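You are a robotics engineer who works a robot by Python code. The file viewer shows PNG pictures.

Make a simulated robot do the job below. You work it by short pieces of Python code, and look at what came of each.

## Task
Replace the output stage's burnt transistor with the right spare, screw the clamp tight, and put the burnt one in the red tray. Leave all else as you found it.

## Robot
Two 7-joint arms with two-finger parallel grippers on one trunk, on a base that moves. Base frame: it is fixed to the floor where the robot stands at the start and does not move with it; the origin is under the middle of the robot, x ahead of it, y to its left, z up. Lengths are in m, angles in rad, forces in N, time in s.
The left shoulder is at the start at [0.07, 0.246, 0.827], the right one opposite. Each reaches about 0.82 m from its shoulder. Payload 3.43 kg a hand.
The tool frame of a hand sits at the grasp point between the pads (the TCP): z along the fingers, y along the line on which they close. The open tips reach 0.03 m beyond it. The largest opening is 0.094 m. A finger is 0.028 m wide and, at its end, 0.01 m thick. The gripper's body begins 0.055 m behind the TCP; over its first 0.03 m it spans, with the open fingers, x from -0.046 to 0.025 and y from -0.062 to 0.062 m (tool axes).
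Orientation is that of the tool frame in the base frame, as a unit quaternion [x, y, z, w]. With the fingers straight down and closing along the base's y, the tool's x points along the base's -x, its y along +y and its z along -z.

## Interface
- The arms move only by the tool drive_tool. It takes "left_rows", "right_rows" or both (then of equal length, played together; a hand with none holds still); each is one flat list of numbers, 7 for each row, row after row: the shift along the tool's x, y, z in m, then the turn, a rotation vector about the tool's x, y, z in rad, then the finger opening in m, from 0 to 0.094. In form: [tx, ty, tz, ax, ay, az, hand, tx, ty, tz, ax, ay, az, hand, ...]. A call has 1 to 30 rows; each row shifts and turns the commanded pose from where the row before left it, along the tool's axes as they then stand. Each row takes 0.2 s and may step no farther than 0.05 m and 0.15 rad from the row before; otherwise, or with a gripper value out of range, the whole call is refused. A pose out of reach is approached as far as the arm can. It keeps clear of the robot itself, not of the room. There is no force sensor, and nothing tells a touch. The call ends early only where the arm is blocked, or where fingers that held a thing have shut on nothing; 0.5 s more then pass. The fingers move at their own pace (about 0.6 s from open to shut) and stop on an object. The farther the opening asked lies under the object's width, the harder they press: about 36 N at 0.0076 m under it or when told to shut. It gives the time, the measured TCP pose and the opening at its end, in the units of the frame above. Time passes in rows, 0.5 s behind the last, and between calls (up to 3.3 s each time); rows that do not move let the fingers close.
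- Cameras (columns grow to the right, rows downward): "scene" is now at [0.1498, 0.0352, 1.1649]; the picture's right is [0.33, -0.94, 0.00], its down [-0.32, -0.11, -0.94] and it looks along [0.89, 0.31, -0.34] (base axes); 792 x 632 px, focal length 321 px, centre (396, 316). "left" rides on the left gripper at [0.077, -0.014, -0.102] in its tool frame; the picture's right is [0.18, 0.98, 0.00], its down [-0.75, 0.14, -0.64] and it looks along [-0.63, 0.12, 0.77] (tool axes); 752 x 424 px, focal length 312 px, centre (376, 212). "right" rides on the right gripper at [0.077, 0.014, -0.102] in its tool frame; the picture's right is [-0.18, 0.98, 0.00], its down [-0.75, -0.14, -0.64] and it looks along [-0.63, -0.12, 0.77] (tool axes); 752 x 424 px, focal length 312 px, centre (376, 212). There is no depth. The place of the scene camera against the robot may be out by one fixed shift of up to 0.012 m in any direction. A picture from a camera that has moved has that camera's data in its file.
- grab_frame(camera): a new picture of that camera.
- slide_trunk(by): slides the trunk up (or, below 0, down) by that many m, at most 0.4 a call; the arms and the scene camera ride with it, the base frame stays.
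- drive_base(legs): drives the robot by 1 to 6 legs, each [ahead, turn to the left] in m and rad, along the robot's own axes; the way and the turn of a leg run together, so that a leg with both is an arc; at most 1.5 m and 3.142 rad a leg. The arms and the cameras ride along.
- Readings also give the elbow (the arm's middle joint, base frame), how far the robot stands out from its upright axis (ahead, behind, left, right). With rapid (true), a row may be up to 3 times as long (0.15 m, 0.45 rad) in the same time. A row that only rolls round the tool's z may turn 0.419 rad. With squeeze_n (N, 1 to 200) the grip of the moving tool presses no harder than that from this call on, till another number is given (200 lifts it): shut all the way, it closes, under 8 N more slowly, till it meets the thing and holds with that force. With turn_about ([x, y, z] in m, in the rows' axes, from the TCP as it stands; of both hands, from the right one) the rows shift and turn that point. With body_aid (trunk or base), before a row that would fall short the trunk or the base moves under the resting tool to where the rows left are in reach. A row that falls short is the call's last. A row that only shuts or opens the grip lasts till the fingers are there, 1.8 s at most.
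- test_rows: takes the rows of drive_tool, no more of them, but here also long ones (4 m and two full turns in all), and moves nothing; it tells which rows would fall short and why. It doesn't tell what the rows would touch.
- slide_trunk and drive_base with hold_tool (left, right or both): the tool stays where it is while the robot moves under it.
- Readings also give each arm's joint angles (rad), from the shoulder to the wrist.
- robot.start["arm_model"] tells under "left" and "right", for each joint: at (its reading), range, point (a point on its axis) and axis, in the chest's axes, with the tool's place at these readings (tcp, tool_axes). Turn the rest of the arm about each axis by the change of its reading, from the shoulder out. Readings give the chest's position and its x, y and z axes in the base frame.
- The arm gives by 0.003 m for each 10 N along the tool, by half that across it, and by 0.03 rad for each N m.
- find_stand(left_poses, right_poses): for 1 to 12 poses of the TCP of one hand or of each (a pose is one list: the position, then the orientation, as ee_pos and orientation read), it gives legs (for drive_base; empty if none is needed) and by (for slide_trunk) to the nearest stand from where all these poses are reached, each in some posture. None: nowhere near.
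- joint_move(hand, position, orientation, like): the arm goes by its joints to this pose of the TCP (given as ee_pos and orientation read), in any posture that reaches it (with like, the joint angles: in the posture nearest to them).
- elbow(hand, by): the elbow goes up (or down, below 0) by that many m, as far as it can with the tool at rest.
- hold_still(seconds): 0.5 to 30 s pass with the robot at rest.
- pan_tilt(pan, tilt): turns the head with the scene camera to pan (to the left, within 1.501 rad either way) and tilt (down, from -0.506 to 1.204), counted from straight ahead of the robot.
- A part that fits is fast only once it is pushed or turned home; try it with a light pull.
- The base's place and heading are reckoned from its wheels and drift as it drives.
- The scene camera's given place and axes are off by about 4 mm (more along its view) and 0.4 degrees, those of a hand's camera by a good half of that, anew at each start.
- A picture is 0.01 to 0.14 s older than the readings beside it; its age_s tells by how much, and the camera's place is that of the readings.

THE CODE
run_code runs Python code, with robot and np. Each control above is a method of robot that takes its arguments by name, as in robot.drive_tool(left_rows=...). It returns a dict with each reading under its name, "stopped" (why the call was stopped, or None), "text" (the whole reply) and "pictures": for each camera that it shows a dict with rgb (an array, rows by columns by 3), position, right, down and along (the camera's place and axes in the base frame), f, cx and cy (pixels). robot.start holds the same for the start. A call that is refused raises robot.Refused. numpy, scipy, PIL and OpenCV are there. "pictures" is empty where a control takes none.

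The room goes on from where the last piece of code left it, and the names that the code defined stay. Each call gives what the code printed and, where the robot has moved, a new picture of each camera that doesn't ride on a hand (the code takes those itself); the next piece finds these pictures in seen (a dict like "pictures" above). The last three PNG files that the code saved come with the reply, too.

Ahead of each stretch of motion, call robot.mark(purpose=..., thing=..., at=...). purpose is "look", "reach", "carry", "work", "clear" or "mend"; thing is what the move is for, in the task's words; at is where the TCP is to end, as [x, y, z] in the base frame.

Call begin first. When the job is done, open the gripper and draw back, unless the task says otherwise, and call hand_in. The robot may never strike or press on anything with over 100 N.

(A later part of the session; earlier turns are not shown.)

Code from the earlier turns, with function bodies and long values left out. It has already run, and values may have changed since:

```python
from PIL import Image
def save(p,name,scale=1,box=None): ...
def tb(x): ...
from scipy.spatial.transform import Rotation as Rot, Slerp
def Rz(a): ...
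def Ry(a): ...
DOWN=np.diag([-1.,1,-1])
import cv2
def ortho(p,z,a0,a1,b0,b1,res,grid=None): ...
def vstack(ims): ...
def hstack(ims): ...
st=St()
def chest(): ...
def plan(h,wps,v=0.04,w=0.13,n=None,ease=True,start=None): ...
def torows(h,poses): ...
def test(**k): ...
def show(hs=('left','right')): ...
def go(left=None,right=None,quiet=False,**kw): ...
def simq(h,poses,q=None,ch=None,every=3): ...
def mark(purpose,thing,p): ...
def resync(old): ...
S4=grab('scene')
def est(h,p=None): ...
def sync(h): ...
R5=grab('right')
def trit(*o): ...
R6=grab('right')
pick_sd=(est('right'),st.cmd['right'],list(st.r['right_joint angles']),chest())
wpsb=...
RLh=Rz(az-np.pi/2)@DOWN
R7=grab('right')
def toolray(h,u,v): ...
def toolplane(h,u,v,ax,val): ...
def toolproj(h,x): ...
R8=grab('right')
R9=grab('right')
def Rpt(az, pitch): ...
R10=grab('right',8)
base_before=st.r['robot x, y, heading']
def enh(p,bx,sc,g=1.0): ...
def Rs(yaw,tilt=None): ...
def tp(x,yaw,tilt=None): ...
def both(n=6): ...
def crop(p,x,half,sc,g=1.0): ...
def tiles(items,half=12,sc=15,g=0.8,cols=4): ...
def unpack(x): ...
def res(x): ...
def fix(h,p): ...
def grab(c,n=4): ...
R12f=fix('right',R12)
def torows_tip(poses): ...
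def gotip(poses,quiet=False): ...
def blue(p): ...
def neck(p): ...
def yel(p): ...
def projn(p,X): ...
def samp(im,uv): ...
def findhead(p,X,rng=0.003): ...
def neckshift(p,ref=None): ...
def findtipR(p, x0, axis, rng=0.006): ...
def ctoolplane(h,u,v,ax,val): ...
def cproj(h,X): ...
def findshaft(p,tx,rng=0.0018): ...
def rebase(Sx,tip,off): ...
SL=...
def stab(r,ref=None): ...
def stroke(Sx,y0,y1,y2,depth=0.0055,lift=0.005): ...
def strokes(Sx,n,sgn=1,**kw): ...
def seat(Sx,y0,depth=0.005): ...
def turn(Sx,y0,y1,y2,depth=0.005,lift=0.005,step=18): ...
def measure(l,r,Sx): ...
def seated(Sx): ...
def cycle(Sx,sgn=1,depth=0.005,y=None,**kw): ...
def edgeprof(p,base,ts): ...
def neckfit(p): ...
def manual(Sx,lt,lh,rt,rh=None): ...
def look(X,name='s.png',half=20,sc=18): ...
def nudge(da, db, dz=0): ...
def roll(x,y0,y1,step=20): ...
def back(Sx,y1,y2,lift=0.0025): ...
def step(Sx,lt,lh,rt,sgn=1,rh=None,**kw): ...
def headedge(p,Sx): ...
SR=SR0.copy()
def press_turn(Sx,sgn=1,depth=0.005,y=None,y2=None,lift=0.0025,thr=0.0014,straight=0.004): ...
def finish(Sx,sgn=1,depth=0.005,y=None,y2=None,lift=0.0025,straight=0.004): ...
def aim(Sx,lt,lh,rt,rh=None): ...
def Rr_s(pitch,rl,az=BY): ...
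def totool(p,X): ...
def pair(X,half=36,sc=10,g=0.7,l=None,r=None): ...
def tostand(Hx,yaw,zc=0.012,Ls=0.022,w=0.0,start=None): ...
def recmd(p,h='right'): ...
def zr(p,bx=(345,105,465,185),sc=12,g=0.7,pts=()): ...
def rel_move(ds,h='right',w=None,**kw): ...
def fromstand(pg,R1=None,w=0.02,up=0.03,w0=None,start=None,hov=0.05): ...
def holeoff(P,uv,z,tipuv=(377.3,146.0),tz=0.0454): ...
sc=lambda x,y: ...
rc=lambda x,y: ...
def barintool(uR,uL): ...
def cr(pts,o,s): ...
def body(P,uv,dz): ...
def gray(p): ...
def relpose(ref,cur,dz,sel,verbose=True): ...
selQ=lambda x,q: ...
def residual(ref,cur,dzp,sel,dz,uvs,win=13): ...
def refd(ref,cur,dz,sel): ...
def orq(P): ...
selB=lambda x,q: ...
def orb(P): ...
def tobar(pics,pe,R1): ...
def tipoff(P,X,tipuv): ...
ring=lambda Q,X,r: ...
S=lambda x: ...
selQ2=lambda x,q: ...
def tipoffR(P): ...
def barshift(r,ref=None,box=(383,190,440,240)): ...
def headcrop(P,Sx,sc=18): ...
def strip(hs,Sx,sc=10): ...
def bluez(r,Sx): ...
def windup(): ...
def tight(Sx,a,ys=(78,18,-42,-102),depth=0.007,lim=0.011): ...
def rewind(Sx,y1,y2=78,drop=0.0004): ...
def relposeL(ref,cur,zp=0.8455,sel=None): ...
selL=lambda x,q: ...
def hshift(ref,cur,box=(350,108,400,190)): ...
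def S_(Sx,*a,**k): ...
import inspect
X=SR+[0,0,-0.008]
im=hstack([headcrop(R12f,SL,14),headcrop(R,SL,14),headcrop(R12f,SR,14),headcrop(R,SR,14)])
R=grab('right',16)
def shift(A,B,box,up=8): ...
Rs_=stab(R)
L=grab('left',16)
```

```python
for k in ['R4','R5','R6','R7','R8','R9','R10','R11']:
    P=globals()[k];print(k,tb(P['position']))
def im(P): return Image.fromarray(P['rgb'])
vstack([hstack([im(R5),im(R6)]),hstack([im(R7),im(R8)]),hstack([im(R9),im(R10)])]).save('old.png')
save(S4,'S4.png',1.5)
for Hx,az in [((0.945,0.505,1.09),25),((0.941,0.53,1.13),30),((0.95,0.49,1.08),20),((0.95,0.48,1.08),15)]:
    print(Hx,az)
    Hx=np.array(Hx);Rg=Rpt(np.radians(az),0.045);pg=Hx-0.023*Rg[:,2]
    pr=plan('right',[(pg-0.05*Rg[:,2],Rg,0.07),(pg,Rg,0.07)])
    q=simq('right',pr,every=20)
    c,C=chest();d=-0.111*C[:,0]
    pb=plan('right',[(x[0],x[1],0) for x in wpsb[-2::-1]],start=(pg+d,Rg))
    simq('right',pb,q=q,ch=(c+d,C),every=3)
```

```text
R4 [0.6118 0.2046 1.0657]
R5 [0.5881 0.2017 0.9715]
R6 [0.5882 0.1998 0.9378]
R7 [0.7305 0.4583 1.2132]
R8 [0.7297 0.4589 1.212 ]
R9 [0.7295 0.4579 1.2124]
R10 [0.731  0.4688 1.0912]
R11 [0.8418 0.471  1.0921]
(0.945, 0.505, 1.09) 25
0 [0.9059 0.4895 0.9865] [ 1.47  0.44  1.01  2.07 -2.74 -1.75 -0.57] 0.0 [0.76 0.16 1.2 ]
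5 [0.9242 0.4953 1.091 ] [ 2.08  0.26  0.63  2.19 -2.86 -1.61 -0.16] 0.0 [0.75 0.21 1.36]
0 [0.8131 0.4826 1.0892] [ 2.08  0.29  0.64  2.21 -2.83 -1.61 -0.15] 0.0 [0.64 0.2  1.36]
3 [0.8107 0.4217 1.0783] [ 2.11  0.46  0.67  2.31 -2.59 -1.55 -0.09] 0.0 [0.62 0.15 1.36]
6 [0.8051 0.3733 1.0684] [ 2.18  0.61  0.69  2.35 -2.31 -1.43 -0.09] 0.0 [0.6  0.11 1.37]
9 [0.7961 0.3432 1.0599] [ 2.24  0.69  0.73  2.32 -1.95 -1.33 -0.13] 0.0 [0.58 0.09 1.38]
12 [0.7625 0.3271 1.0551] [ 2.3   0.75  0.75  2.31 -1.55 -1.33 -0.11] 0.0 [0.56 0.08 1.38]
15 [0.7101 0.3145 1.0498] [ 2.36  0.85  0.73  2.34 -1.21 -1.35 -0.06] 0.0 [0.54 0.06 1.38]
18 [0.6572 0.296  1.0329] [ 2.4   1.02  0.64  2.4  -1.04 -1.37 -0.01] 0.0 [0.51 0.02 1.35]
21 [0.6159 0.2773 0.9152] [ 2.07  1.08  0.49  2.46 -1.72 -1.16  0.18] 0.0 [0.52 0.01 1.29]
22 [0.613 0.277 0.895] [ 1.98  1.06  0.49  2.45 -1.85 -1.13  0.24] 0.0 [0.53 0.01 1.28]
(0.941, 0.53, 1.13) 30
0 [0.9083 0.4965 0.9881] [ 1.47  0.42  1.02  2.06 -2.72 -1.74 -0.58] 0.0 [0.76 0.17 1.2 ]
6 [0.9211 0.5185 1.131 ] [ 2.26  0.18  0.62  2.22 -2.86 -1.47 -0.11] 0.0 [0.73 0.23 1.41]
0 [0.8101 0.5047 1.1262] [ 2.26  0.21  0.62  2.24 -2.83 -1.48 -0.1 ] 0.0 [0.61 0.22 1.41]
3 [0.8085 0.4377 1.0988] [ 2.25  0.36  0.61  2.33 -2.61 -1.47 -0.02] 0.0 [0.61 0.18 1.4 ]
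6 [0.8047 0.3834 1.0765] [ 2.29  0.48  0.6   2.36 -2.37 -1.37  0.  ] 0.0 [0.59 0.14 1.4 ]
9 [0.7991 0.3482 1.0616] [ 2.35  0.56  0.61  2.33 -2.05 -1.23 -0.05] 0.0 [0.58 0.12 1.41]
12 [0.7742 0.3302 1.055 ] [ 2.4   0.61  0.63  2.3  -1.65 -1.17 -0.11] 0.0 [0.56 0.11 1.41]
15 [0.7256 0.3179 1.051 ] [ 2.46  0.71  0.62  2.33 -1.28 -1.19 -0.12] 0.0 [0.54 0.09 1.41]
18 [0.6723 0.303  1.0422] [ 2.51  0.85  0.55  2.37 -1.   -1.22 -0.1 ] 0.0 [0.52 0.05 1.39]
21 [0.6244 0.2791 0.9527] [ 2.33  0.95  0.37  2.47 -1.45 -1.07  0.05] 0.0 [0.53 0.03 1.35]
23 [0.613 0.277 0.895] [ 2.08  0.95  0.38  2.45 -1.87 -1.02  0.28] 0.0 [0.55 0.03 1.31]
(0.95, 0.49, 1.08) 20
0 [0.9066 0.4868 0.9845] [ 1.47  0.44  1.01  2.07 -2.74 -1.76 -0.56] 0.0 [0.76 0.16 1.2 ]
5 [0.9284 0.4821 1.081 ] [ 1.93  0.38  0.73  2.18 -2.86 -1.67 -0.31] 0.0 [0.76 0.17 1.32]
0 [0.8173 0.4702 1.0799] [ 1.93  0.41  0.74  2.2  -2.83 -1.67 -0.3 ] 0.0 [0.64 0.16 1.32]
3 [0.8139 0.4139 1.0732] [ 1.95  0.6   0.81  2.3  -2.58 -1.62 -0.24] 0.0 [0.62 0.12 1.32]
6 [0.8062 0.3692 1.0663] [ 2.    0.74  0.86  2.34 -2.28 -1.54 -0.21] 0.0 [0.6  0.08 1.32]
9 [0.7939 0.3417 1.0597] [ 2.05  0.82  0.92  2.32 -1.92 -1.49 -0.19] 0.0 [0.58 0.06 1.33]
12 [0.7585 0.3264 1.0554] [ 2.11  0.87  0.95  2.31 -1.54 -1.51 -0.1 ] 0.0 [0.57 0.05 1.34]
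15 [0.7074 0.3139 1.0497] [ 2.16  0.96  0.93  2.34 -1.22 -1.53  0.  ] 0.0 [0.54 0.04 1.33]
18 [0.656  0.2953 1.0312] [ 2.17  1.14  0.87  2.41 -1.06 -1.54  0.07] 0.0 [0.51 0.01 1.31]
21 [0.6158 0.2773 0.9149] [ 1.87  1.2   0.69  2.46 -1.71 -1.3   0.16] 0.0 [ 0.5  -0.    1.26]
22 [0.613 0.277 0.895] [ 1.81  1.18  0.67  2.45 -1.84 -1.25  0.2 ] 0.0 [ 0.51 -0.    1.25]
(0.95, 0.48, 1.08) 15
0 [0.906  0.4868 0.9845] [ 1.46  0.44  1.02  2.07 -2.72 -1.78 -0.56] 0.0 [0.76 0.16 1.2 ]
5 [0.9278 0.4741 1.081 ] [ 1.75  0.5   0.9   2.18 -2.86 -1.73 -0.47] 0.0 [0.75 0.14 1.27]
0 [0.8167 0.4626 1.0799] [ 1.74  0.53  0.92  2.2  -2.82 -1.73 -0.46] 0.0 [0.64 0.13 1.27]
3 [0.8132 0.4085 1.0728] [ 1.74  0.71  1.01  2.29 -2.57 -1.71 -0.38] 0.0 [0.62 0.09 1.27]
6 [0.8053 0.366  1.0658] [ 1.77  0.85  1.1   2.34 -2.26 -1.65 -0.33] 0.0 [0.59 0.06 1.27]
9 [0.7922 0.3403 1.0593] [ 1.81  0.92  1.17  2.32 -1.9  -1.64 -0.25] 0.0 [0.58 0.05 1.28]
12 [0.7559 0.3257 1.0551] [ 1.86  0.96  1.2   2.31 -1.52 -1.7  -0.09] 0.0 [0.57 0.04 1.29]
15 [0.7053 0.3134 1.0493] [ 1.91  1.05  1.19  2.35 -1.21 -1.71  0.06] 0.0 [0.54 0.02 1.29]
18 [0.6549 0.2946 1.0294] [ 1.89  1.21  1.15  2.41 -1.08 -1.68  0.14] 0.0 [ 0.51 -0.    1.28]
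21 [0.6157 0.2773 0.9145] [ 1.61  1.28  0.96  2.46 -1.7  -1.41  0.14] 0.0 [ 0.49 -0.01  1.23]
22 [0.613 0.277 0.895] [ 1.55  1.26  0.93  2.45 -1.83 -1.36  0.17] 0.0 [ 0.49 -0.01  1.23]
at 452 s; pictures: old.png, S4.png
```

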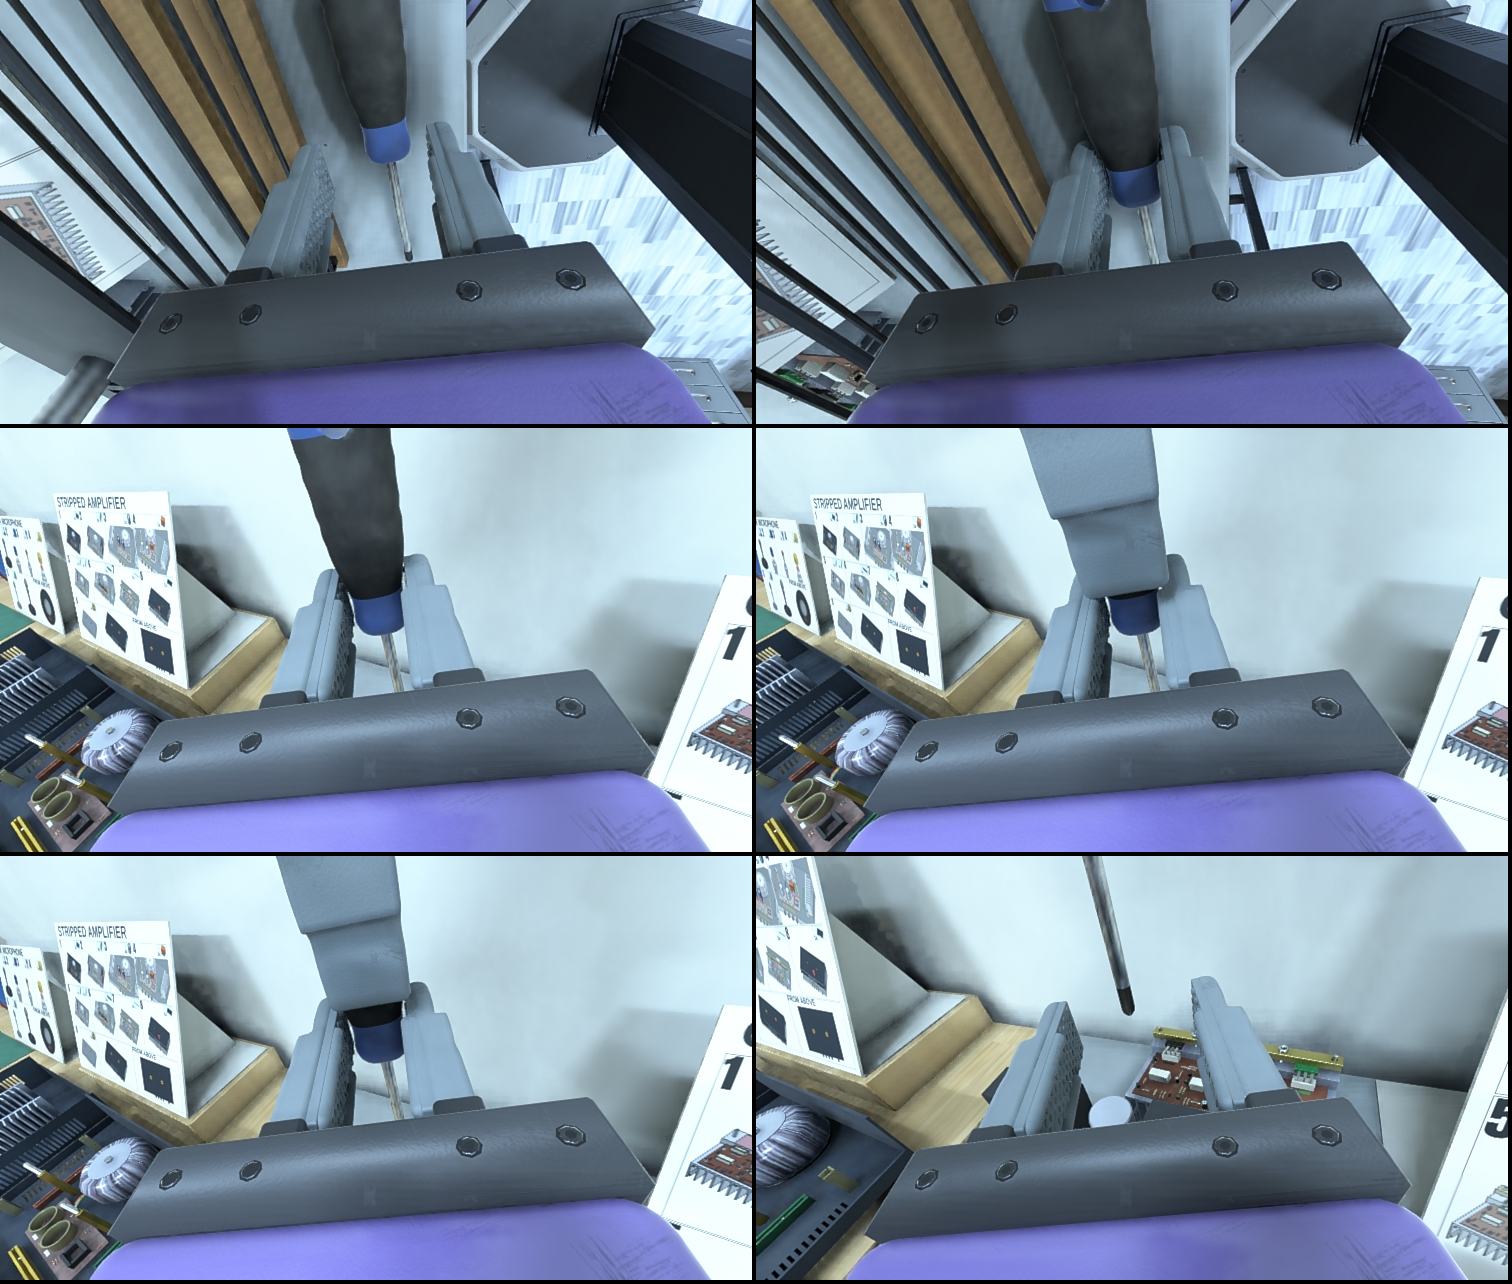

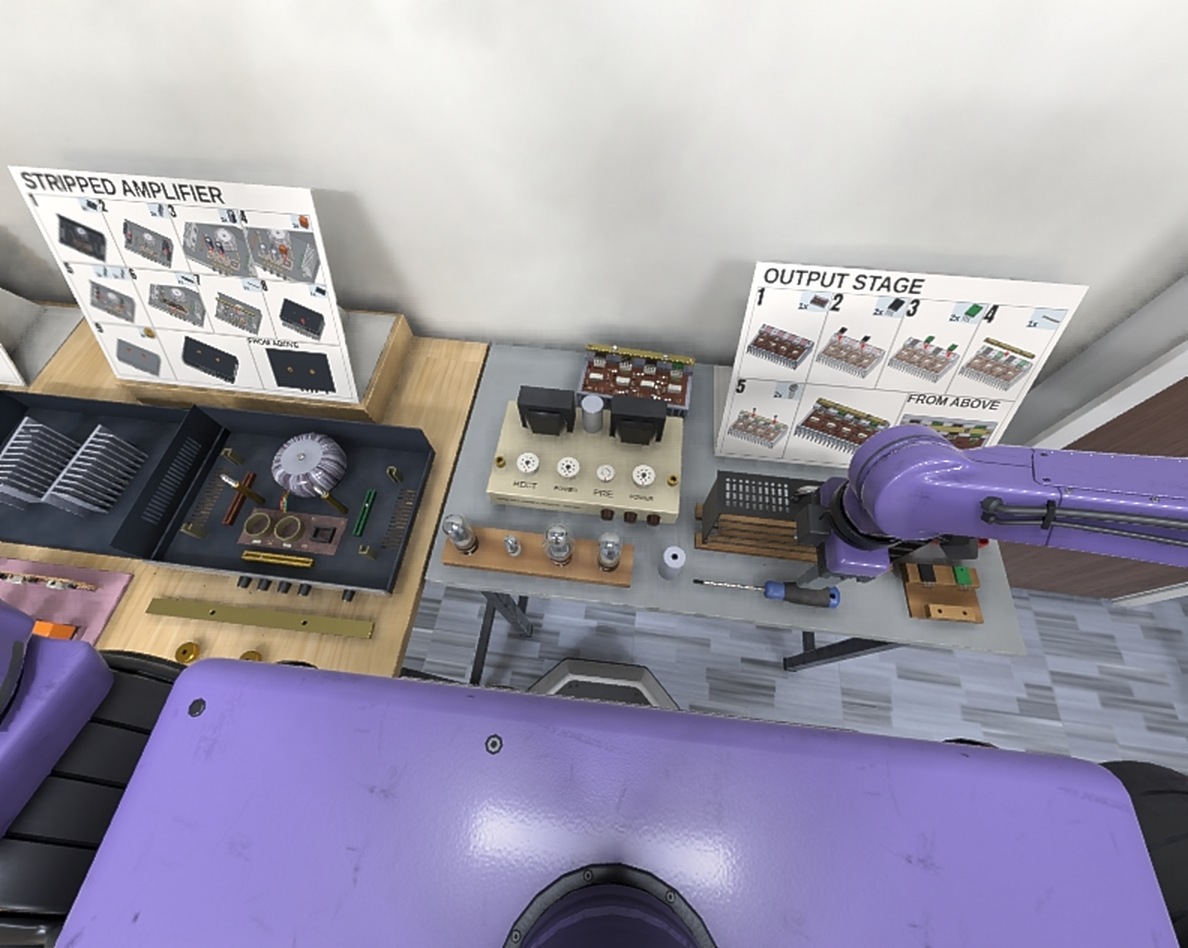

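```python
sync('left');sync('right')
H2=np.array([0.947,0.49,1.08]);az=np.radians(20)
Rg=Rpt(az,0.045);pg=H2-0.021*Rg[:,2]
RL2=Rz(az-np.radians(30))@RLh
pl2=H2+[0,0,0.0535]-RL2@np.array([-0.0007,-0.0003,0])
def mid(h,R1,f): return Slerp([0,1],Rot.from_matrix([st.cmd[h][1],R1]))(f).as_matrix()
pl=plan('left',[((0.966,0.484,1.097),mid('left',RL2,0.5),0),(pl2,RL2,0)],n=8)
pr=plan('right',[((0.919,0.487,1.02),mid('right',Rg,0.5),0.09),(pg,Rg,0.05)],n=8)
for (p,Rl,_),(q,Rr2,w) in zip(pl,pr):
    o=Rr2.T@(p-q);d=Rr2.T@Rl[:,2];s=-o[0]/d[0];print(round(s,3),o+s*d,round(w/2,3))
test(left=pl,right=pr);simq('left',pl);simq('right',pr)
```

```text
0.116 [0.     0.0357 0.0599] 0.047
0.106 [0.     0.028  0.0569] 0.046
0.096 [0.     0.0213 0.0532] 0.046
0.086 [0.    0.016 0.049] 0.045
0.077 [0.     0.0115 0.0435] 0.04
0.067 [0.     0.0065 0.0358] 0.034
0.058 [0.     0.0016 0.0264] 0.028
0.054 [ 0.     -0.0007  0.0213] 0.025
every row is in reach
0 [0.9748 0.4693 1.0623] [ 1.89 -0.01  1.1   1.13 -0.68 -1.51  0.26] 0.0 [0.76 0.73 1.32]
3 [0.9665 0.4836 1.0955] [ 1.95  0.05  1.13  1.19 -0.61 -1.59  0.26] 0.0 [0.75 0.74 1.34]
6 [0.9505 0.4903 1.1281] [ 2.02  0.09  1.16  1.24 -0.52 -1.67  0.28] 0.0 [0.75 0.75 1.36]
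7 [0.947  0.4908 1.1335] [ 2.03  0.09  1.16  1.25 -0.51 -1.68  0.29] 0.0 [0.75 0.76 1.36]
0 [0.9201 0.4949 0.9649] [ 1.44  0.39  1.    1.97 -2.73 -1.71 -0.57] 0.0 [0.76 0.18 1.19]
3 [0.919  0.4871 1.0185] [ 1.55  0.48  0.97  2.1  -2.85 -1.69 -0.57] 0.0 [0.76 0.15 1.23]
6 [0.9254 0.4832 1.072 ] [ 1.86  0.41  0.77  2.17 -2.86 -1.67 -0.36] 0.0 [0.76 0.17 1.31]
7 [0.9273 0.4828 1.0809] [ 1.92  0.38  0.74  2.18 -2.86 -1.67 -0.31] 0.0 [0.76 0.17 1.32]
at 452 s; pictures: scene
```

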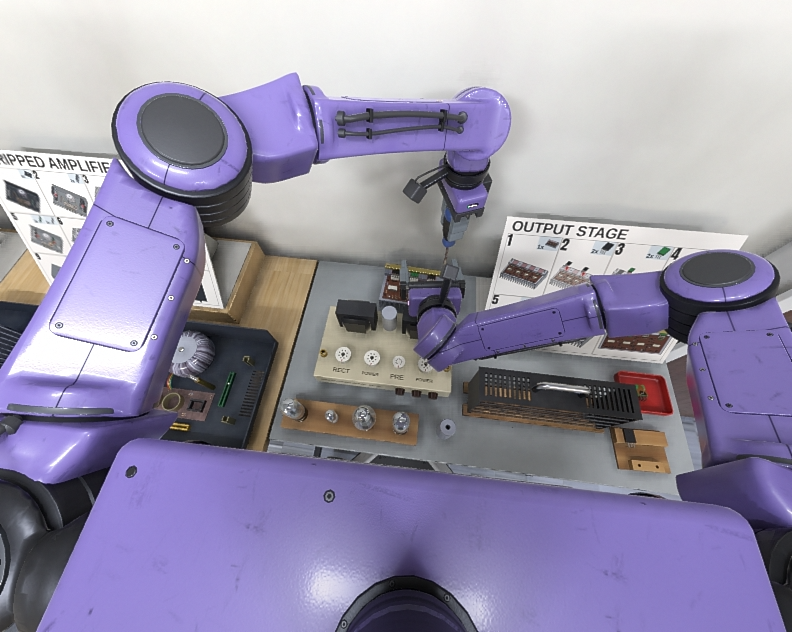

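```python
mark('reach','screwdriver, to pass it to the right hand',pg)
go(left=pl,right=pr,squeeze_n=200)
L,R=both()
hstack([im(R),im(R9)]).save('R.png');save(L,'L.png',1.5)
a_,b_=est('left'),est('right')
o=b_[1].T@(a_[0]+a_[1]@np.array([-0.0007,-0.0003,0.0535])-b_[0]);print(o,b_[1].T@a_[1])
```

```text
t 454.0
left p [0.9468 0.4902 1.1348] err mm [-0.2293 -0.5523  1.3   ] rot [ 0.0027 -0.0036  0.0045] w 0.0299 q [2.014, 0.105, 1.182, 1.26, -0.529, -1.696, 0.309] elb [0.7476 0.758  1.3658]
right p [0.9286 0.482  1.0802] err mm [ 1.3196 -0.8204 -0.7447] rot [ 0.0011 -0.0038 -0.0011] w 0.0497 q [2.023, 0.25, 0.639, 2.173, -2.765, -1.717, -0.143] elb [0.7538 0.2127 1.3483]
[0.0024 0.0001 0.0204] [[ 0.0021  0.0455 -0.999 ]
 [-1.     -0.0061 -0.0024]
 [-0.0062  0.9989  0.0455]]
at 454 s; pictures: scene, R.png, L.png
```

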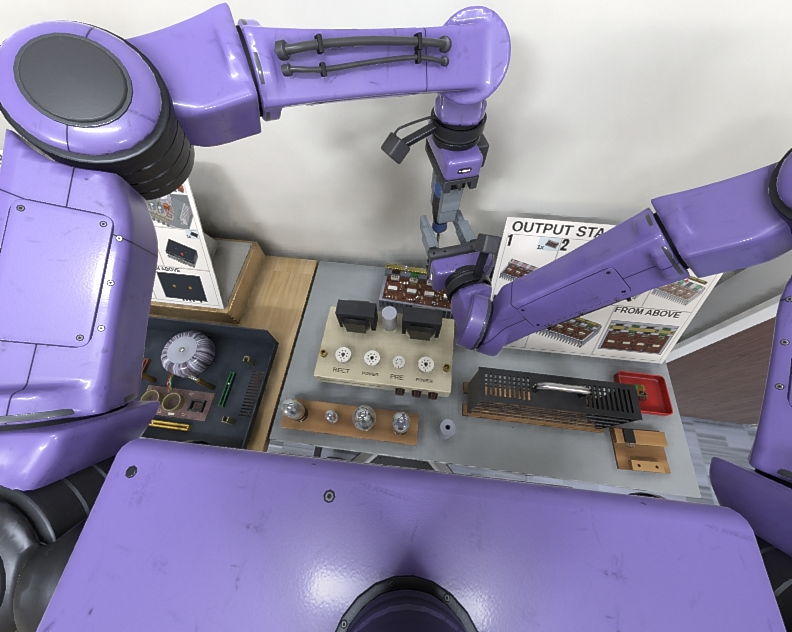

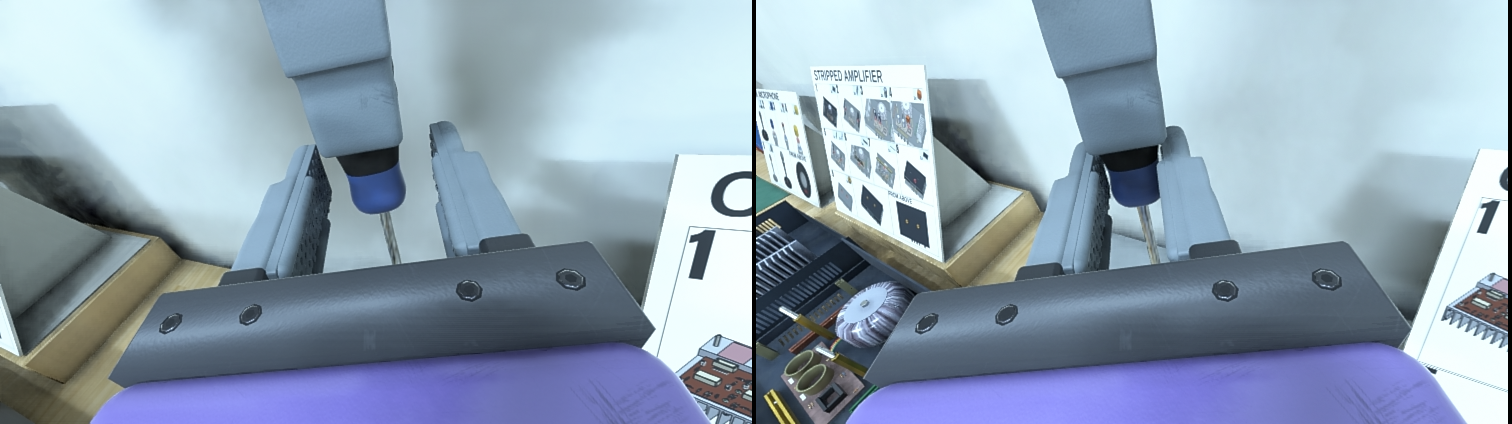

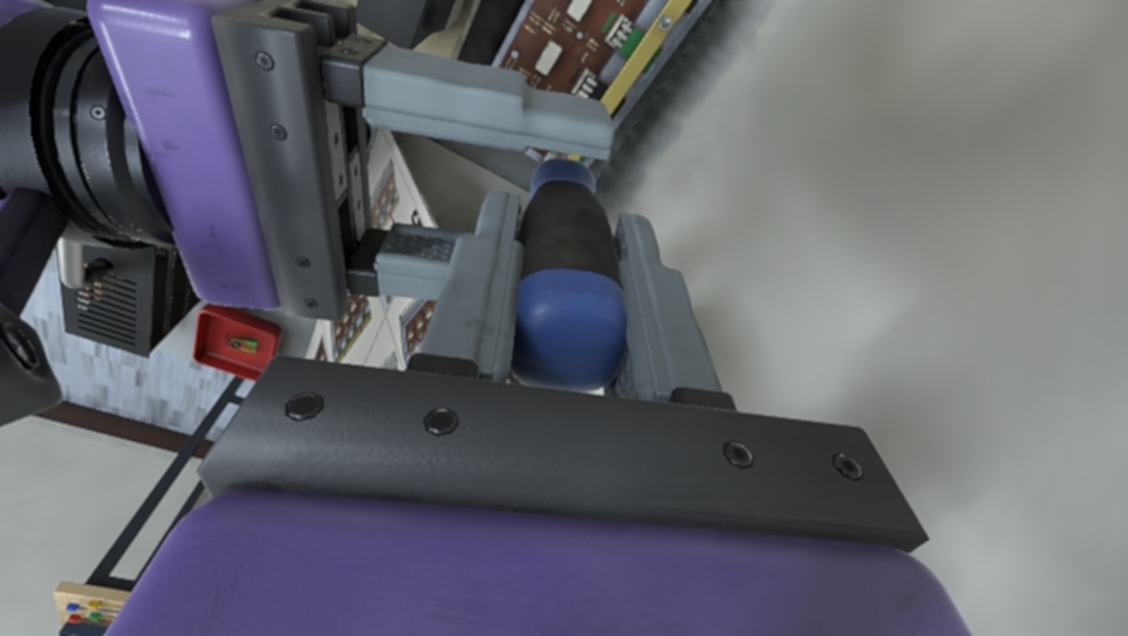

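```python
go(right=[(pg,Rg,0.0)],squeeze_n=200)
L,R=both();show(['left','right'])
hstack([im(R),im(R9)]).save('R.png');save(L,'L.png',1.5)
```

```text
t 454.5
right p [0.928  0.4836 1.0807] err mm [ 0.7333  0.7784 -0.2447] rot [ 0.0006 -0.0025 -0.0011] w 0.0267 q [2.021, 0.248, 0.639, 2.173, -2.768, -1.717, -0.143] elb [0.7555 0.2099 1.3506]
left p [0.9469 0.4897 1.1349] err mm [-0.1807 -1.0599  1.4   ] rot [-0.0018 -0.0036  0.0031] w 0.0299 q [2.014, 0.105, 1.183, 1.262, -0.532, -1.691, 0.307] elb [0.7476 0.758  1.3658]
right p [0.928  0.4836 1.0807] err mm [ 0.7333  0.7784 -0.2447] rot [ 0.0006 -0.0025 -0.0011] w 0.0267 q [2.021, 0.248, 0.639, 2.173, -2.768, -1.717, -0.143] elb [0.7555 0.2099 1.3506]
at 455 s; pictures: scene, R.png, L.png
```

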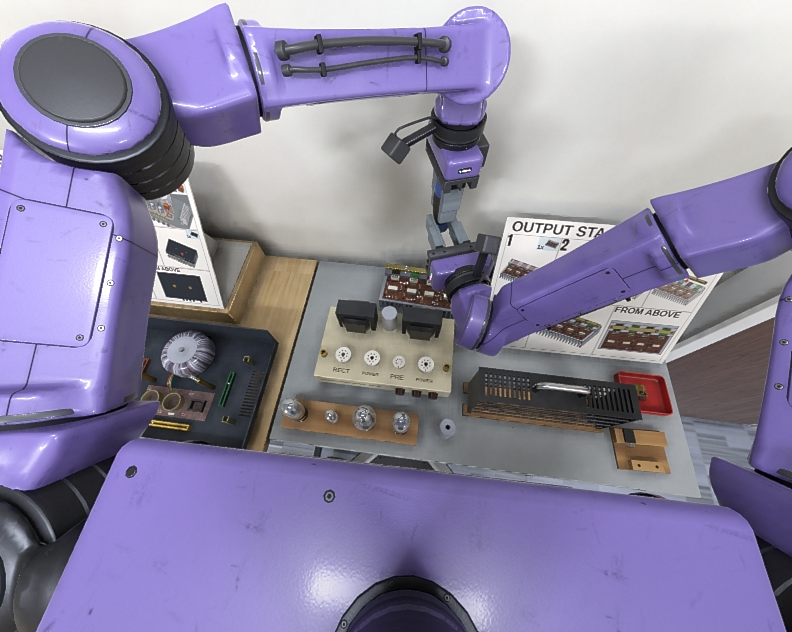

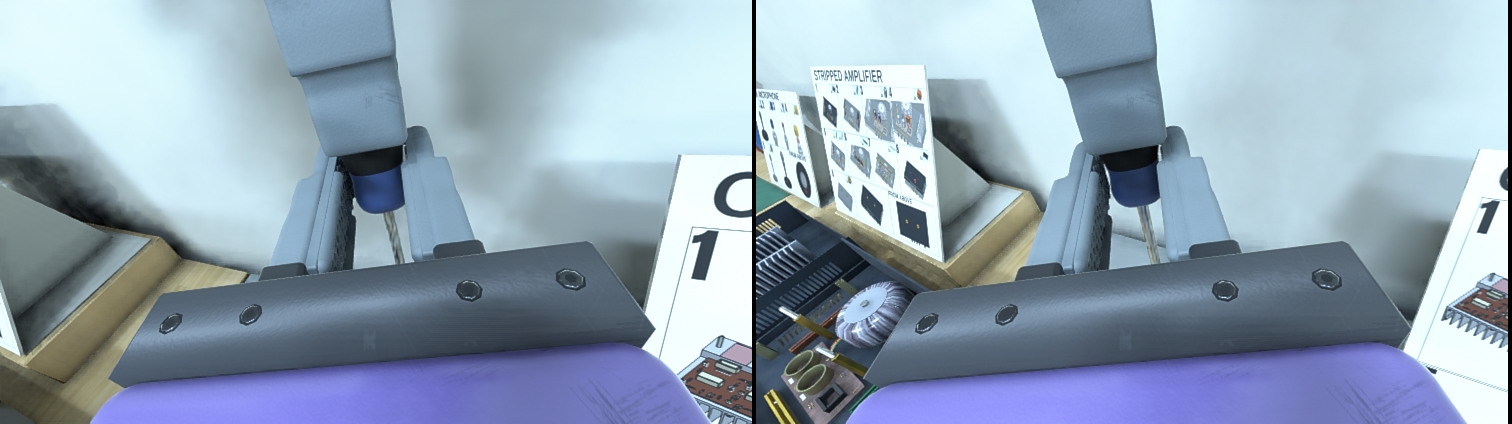

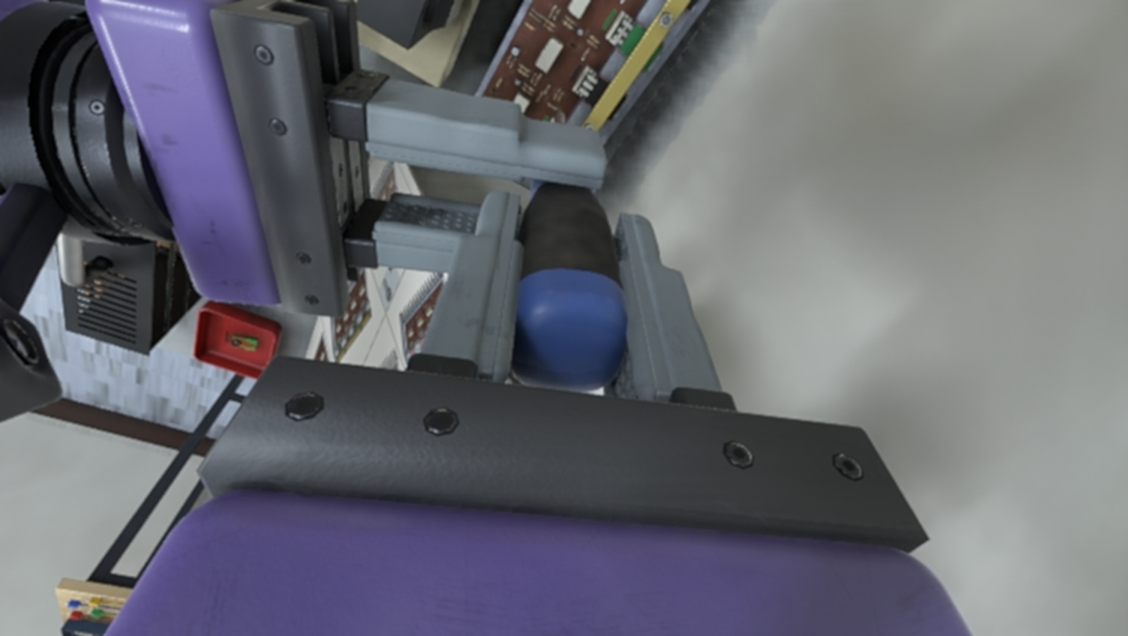

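```python
p,Rl=st.cmd['left']
pe=np.array([0.885,0.645,1.16])
pl=[(p,Rl,0.062)]
st_w=st.w['left'];st.w['left']=0.062
pl+=plan('left',[(p+0.055*Rl[:,0]+[0,0,0.014],Rl,0.062),(pe,Rl,0.062)]);st.w['left']=st_w
simq('left',pl)
mark('clear','screwdriver, left hand lets go',pe)
go(left=pl)
L,R=both();show(['right'])
hstack([im(R),im(R7)]).save('R.png');save(L,'L.png',1.5)
```

```text
0 [0.947  0.4908 1.1335] [ 2.01  0.1   1.18  1.26 -0.53 -1.69  0.3 ] 0.0 [0.75 0.76 1.36]
3 [0.9183 0.5677 1.1518] [ 2.11  0.38  1.16  1.57 -0.55 -1.69  0.31] 0.0 [0.72 0.84 1.38]
6 [0.885 0.645 1.16 ] [ 2.21  0.66  1.12  1.82 -0.57 -1.72  0.3 ] 0.0 [0.68 0.91 1.38]
t 457.1
left p [0.8852 0.6428 1.1608] err mm [ 0.15   -2.1949  0.8   ] rot [ 0.0054 -0.0027 -0.0054] w 0.0621 q [2.222, 0.648, 1.11, 1.819, -0.567, -1.716, 0.297] elb [0.6816 0.9064 1.3865]
right p [0.9284 0.4834 1.0805] err mm [ 1.1071  0.5777 -0.4447] rot [ 0.0014 -0.0007 -0.0054] w 0.0267 q [2.025, 0.25, 0.641, 2.173, -2.765, -1.716, -0.145] elb [0.7539 0.2067 1.3527]
at 457 s; pictures: scene, R.png, L.png
```

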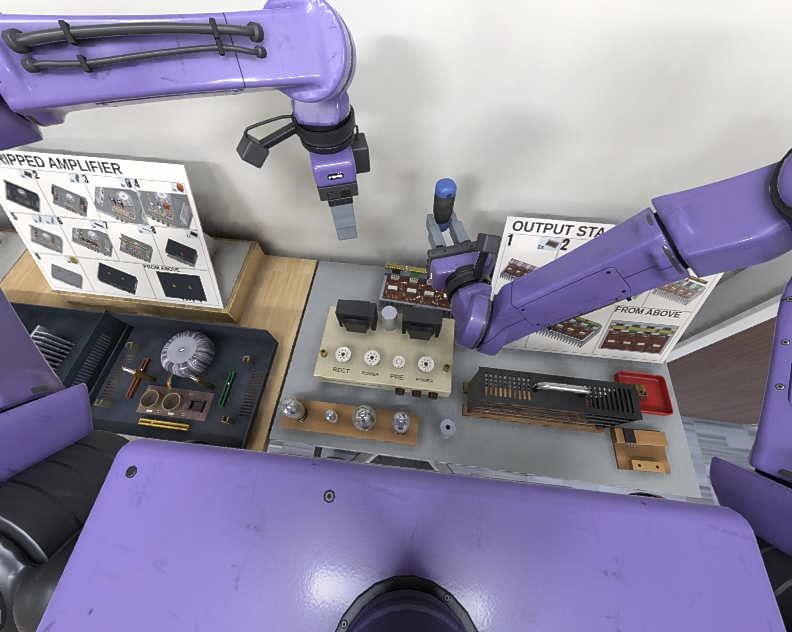

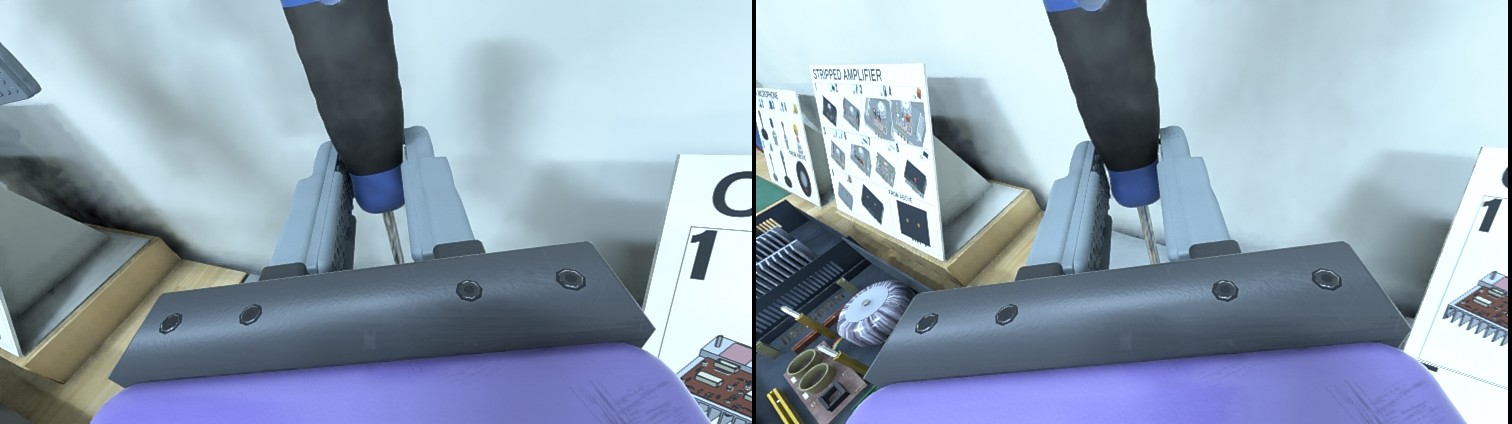

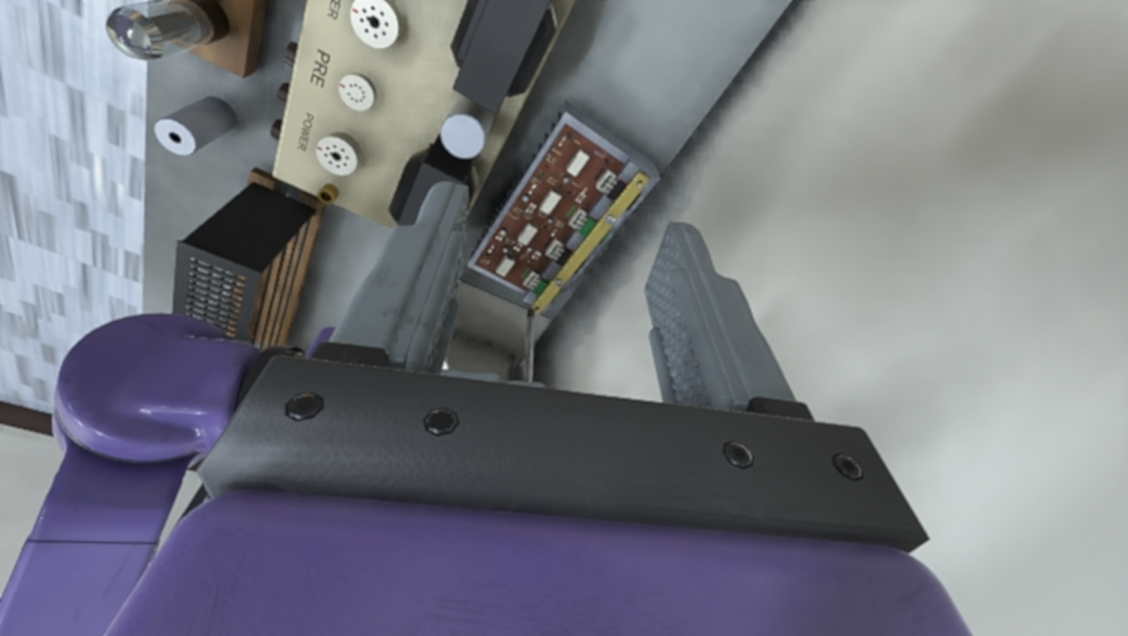

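```python
mark('carry','screwdriver, back to its place on the bench',pick_sd[0][0])
old=chest();st.r=robot.drive_base(legs=[[-0.111,0]]);resync(old)
print(st.r['stopped'],st.r['robot x, y, heading'],base_before);show(['left','right']);print(chest())
sync('right')
Rd=Rz(np.pi/2)@DOWN;Rp=pick_sd[1][1]
wp=[((0.785,0.35,1.058),wpsb[3][1],0),((0.665,0.298,1.035),Rd,0),((0.626,0.279,0.96),Ry(-0.03)@Rd,0),((0.614,0.275,0.895),wpsb[0][1],0),((0.6145,0.274,0.850),Rp,0)]
pr=plan('right',wp)
for p,Rr2,_ in pr: print(p,'tip',p+Rr2@[-0.122,0,0.026],'butt',p+Rr2@[0.092,0,0.017],'cam',p+Rr2@[0.11,0.014,-0.1],'rail',p+Rr2@[0,-0.051,-0.055])
simq('right',pr);test(right=pr)
Sx=grab('scene',4)
vstack([ortho(S4,0.80,0.54,0.76,-0.06,0.56,0.0005,0.05),ortho(Sx,0.80,0.54,0.76,-0.06,0.56,0.0005,0.05)]).save('o.png')
```

```text
None [0.4284, 0.3951, -0.273] [0.4321, 0.3935, -0.278]
left p [0.7721 0.6427 1.1629] err mm [ 1.4718 -0.1226  3.8938] rot [ 0.0075 -0.0035 -0.0054] w 0.0621 q [2.224, 0.646, 1.11, 1.817, -0.564, -1.719, 0.298] elb [0.5652 0.9046 1.388 ]
right p [0.8156 0.4834 1.0794] err mm [ 2.2485  2.6538 -0.6041] rot [ 0.0019 -0.0006 -0.0026] w 0.0266 q [2.025, 0.25, 0.641, 2.173, -2.765, -1.716, -0.145] elb [0.6439 0.2076 1.3502]
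(array([0.2996, 0.5014, 1.2459]), array([[ 0.9999, -0.0194,  0.0003],
       [ 0.0194,  0.9999,  0.0001],
       [-0.0003,  0.    ,  1.    ]]))
[0.8155 0.4734 1.0781] tip [0.8301 0.4835 0.9547] butt [0.8392 0.4771 1.1686] cam [0.7339 0.4275 1.1945] rail [0.7477 0.505  1.0842]
[0.8143 0.4536 1.0756] tip [0.8195 0.4703 0.9521] butt [0.8456 0.45   1.1637] cam [0.7393 0.4066 1.1958] rail [0.7499 0.4896 1.0893]
[0.8122 0.4347 1.0731] tip [0.8084 0.4585 0.9507] butt [0.8502 0.4233 1.1578] cam [0.7439 0.3858 1.1965] rail [0.7521 0.4743 1.0943]
[0.8091 0.4168 1.0706] tip [0.7972 0.4484 0.9505] butt [0.853  0.3975 1.1509] cam [0.7476 0.3654 1.1966] rail [0.7543 0.4593 1.0991]
[0.8053 0.4002 1.0681] tip [0.7861 0.4399 0.9514] butt [0.854  0.3727 1.1431] cam [0.7506 0.3456 1.1959] rail [0.7565 0.4446 1.1036]
[0.8009 0.385  1.0656] tip [0.7753 0.4332 0.9534] butt [0.8533 0.3495 1.1345] cam [0.7528 0.3268 1.1944] rail [0.7587 0.4306 1.1076]
[0.796  0.3715 1.0631] tip [0.7651 0.4283 0.9564] butt [0.851  0.3281 1.1251] cam [0.7543 0.309  1.1921] rail [0.7611 0.4174 1.1111]
[0.7908 0.3599 1.0606] tip [0.7557 0.4254 0.9604] butt [0.8471 0.3089 1.1151] cam [0.755  0.2927 1.1891] rail [0.7635 0.4051 1.1139]
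[0.7853 0.3504 1.0581] tip [0.7473 0.4244 0.9651] butt [0.8418 0.2922 1.1046] cam [0.7551 0.2782 1.1853] rail [0.7661 0.3941 1.116 ]
[0.7787 0.3428 1.0559] tip [0.7399 0.4243 0.9698] butt [0.8334 0.2778 1.0949] cam [0.7526 0.2669 1.1818] rail [0.768  0.3849 1.1171]
[0.7698 0.3364 1.0542] tip [0.7316 0.4251 0.9753] butt [0.8216 0.2651 1.0856] cam [0.7473 0.2566 1.1784] rail [0.7678 0.3761 1.1178]
[0.7591 0.3309 1.0527] tip [0.7226 0.4264 0.9812] butt [0.8068 0.254  1.0765] cam [0.7397 0.2471 1.1748] rail [0.7656 0.3673 1.118 ]
[0.7467 0.3261 1.0513] tip [0.7131 0.4277 0.9873] butt [0.7893 0.2444 1.0676] cam [0.7299 0.2381 1.1708] rail [0.7616 0.3584 1.1173]
[0.7331 0.3215 1.0497] tip [0.7035 0.4288 0.9933] butt [0.7695 0.2358 1.0588] cam [0.7182 0.2293 1.1662] rail [0.756  0.3492 1.1156]
[0.7185 0.3171 1.0477] tip [0.694  0.4291 0.9987] butt [0.7479 0.2283 1.05  ] cam [0.7049 0.2207 1.1609] rail [0.7489 0.3393 1.1126]
[0.7033 0.3124 1.0452] tip [0.6849 0.4284 1.0033] butt [0.7249 0.2214 1.0411] cam [0.6904 0.2118 1.1548] rail [0.7406 0.3287 1.1082]
[0.6877 0.3072 1.0418] tip [0.6762 0.4263 1.0068] butt [0.7009 0.2151 1.032 ] cam [0.6748 0.2026 1.1476] rail [0.7312 0.3171 1.1021]
[0.6721 0.3011 1.0374] tip [0.6683 0.4225 1.0087] butt [0.6764 0.2089 1.0225] cam [0.6586 0.1928 1.1393] rail [0.7209 0.3043 1.0943]
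[0.6554 0.2934 1.0257] tip [0.6556 0.4154 0.9997] butt [0.6556 0.2014 1.0087] cam [0.6407 0.1834 1.1256] rail [0.706  0.2934 1.0811]
[0.6356 0.2834 0.9874] tip [0.6362 0.4054 0.9615] butt [0.636  0.1914 0.9705] cam [0.6195 0.1734 1.0871] rail [0.6855 0.2834 1.0435]
[0.6227 0.2779 0.9477] tip [0.6238 0.3999 0.9217] butt [0.6234 0.1859 0.9307] cam [0.6043 0.1679 1.047 ] rail [0.6712 0.2779 1.0049]
[0.6148 0.2755 0.9089] tip [0.617  0.3975 0.883 ] butt [0.6162 0.1835 0.8919] cam [0.5923 0.1655 1.0073] rail [0.6609 0.2755 0.968 ]
[0.6141 0.2743 0.8697] tip [0.617  0.3963 0.8439] butt [0.616  0.1823 0.8528] cam [0.5891 0.1643 0.9675] rail [0.6587 0.2743 0.93  ]
[0.6145 0.274  0.85  ] tip [0.6176 0.396  0.8242] butt [0.6165 0.182  0.8331] cam [0.5886 0.164  0.9476] rail [0.6585 0.274  0.9107]
0 [0.8155 0.4734 1.0781] [ 2.03  0.28  0.65  2.19 -2.73 -1.7  -0.14] 0.0 [0.64 0.2  1.35]
3 [0.8091 0.4168 1.0706] [ 2.07  0.46  0.69  2.29 -2.51 -1.62 -0.08] 0.0 [0.62 0.15 1.35]
6 [0.796  0.3715 1.0631] [ 2.14  0.62  0.73  2.36 -2.26 -1.49 -0.07] 0.0 [0.6  0.11 1.36]
9 [0.7787 0.3428 1.0559] [ 2.21  0.73  0.77  2.36 -1.92 -1.4  -0.1 ] 0.0 [0.58 0.08 1.37]
12 [0.7467 0.3261 1.0513] [ 2.26  0.79  0.79  2.34 -1.55 -1.38 -0.07] 0.0 [0.56 0.07 1.37]
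15 [0.7033 0.3124 1.0452] [ 2.31  0.89  0.77  2.35 -1.22 -1.39 -0.03] 0.0 [0.54 0.05 1.36]
18 [0.6554 0.2934 1.0257] [ 2.33  1.06  0.68  2.4  -1.08 -1.4   0.02] 0.0 [0.51 0.02 1.34]
21 [0.6148 0.2755 0.9089] [ 2.    1.11  0.53  2.45 -1.76 -1.19  0.18] 0.0 [0.52 0.01 1.28]
23 [0.6145 0.274  0.85  ] [ 1.77  1.02  0.56  2.34 -2.02 -1.07  0.29] 0.0 [0.55 0.02 1.25]
every row is in reach
at 459 s; pictures: scene, o.png
```

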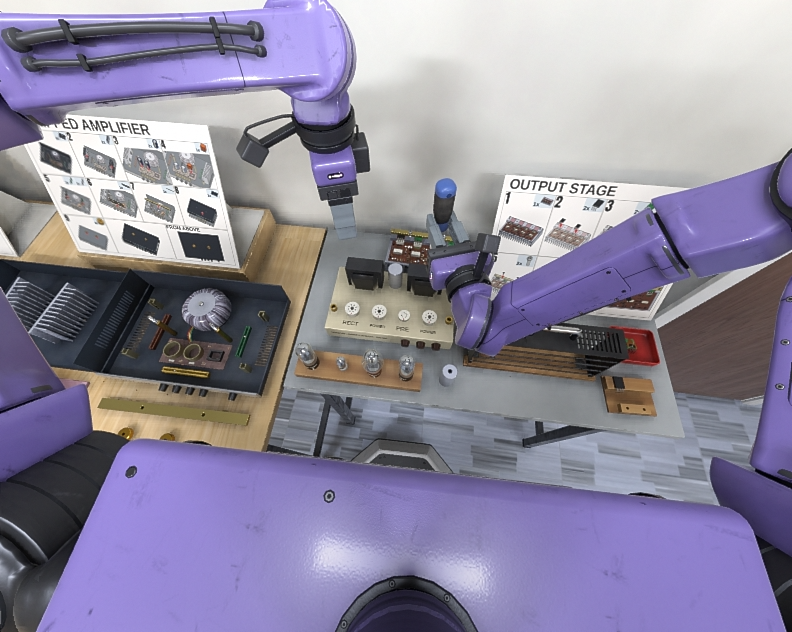

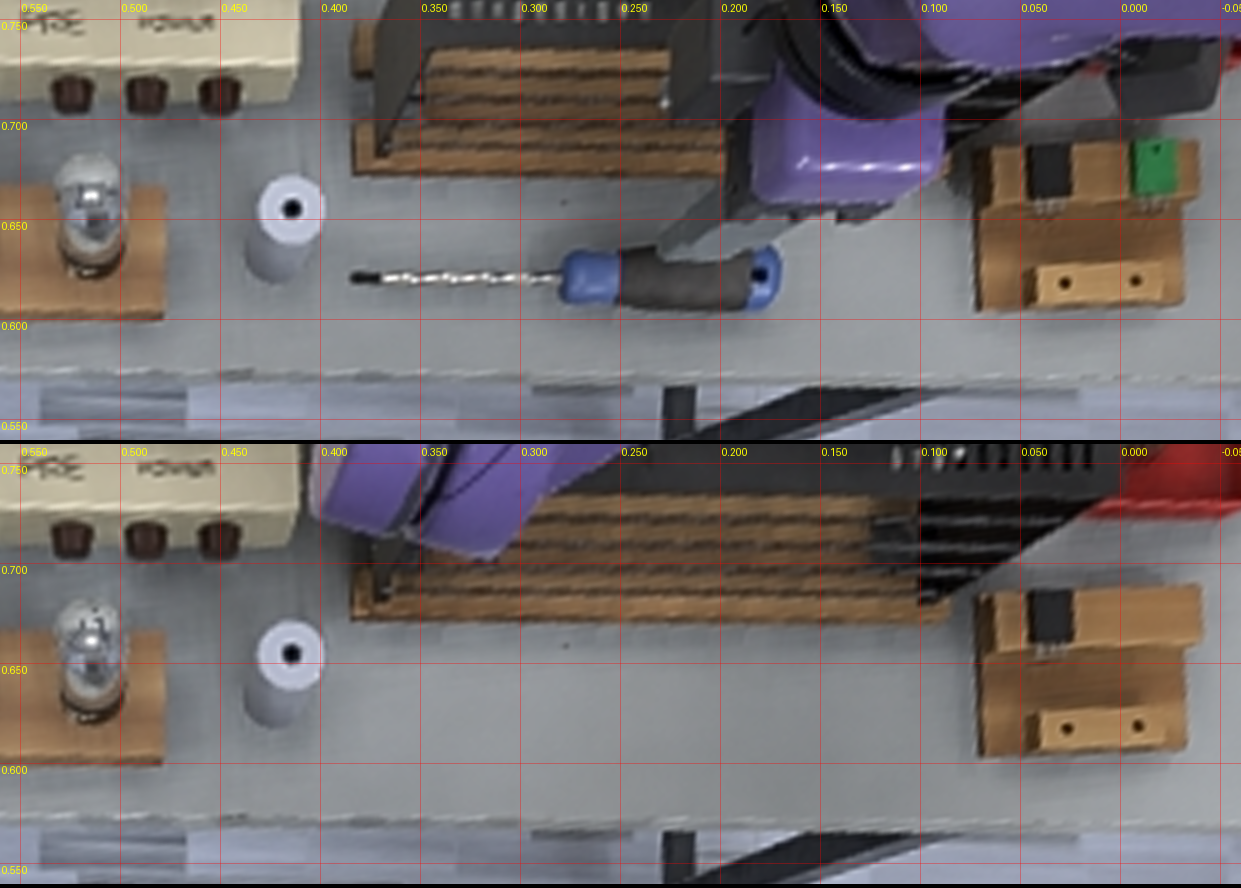

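```python
wp=[((0.782,0.35,1.066),wpsb[3][1],0),((0.663,0.295,1.035),Rd,0),((0.625,0.276,0.96),Ry(-0.04)@Rd,0),((0.6145,0.272,0.895),wpsb[0][1],0),((0.6145,0.271,0.852),Rp,0)]
pr=plan('right',wp)
mark('carry','screwdriver, back to its place on the bench',(0.6145,0.271,0.836))
go(right=pr)
R=grab('right',6);print(est('right'))
hstack([im(R),im(R6)]).save('R.png')
Sx=grab('scene',4)
vstack([ortho(S4,0.80,0.54,0.76,-0.06,0.56,0.0005,0.05),ortho(Sx,0.80,0.54,0.76,-0.06,0.56,0.0005,0.05)]).save('o.png')
```

```text
t 464.5
right p [0.6151 0.2708 0.8527] err mm [ 0.6074 -0.156   0.7   ] rot [0.0015 0.0015 0.0042] w 0.0265 q [1.862, 0.984, 0.466, 2.353, -2.028, -1.014, 0.307] elb [0.5522 0.0276 1.271 ]
(array([0.6147, 0.2712, 0.853 ]), array([[ 0.0032, -0.993 ,  0.1182],
       [-1.    , -0.003 ,  0.0021],
       [-0.0017, -0.1182, -0.993 ]]))
at 464 s; pictures: scene, R.png, o.png
```

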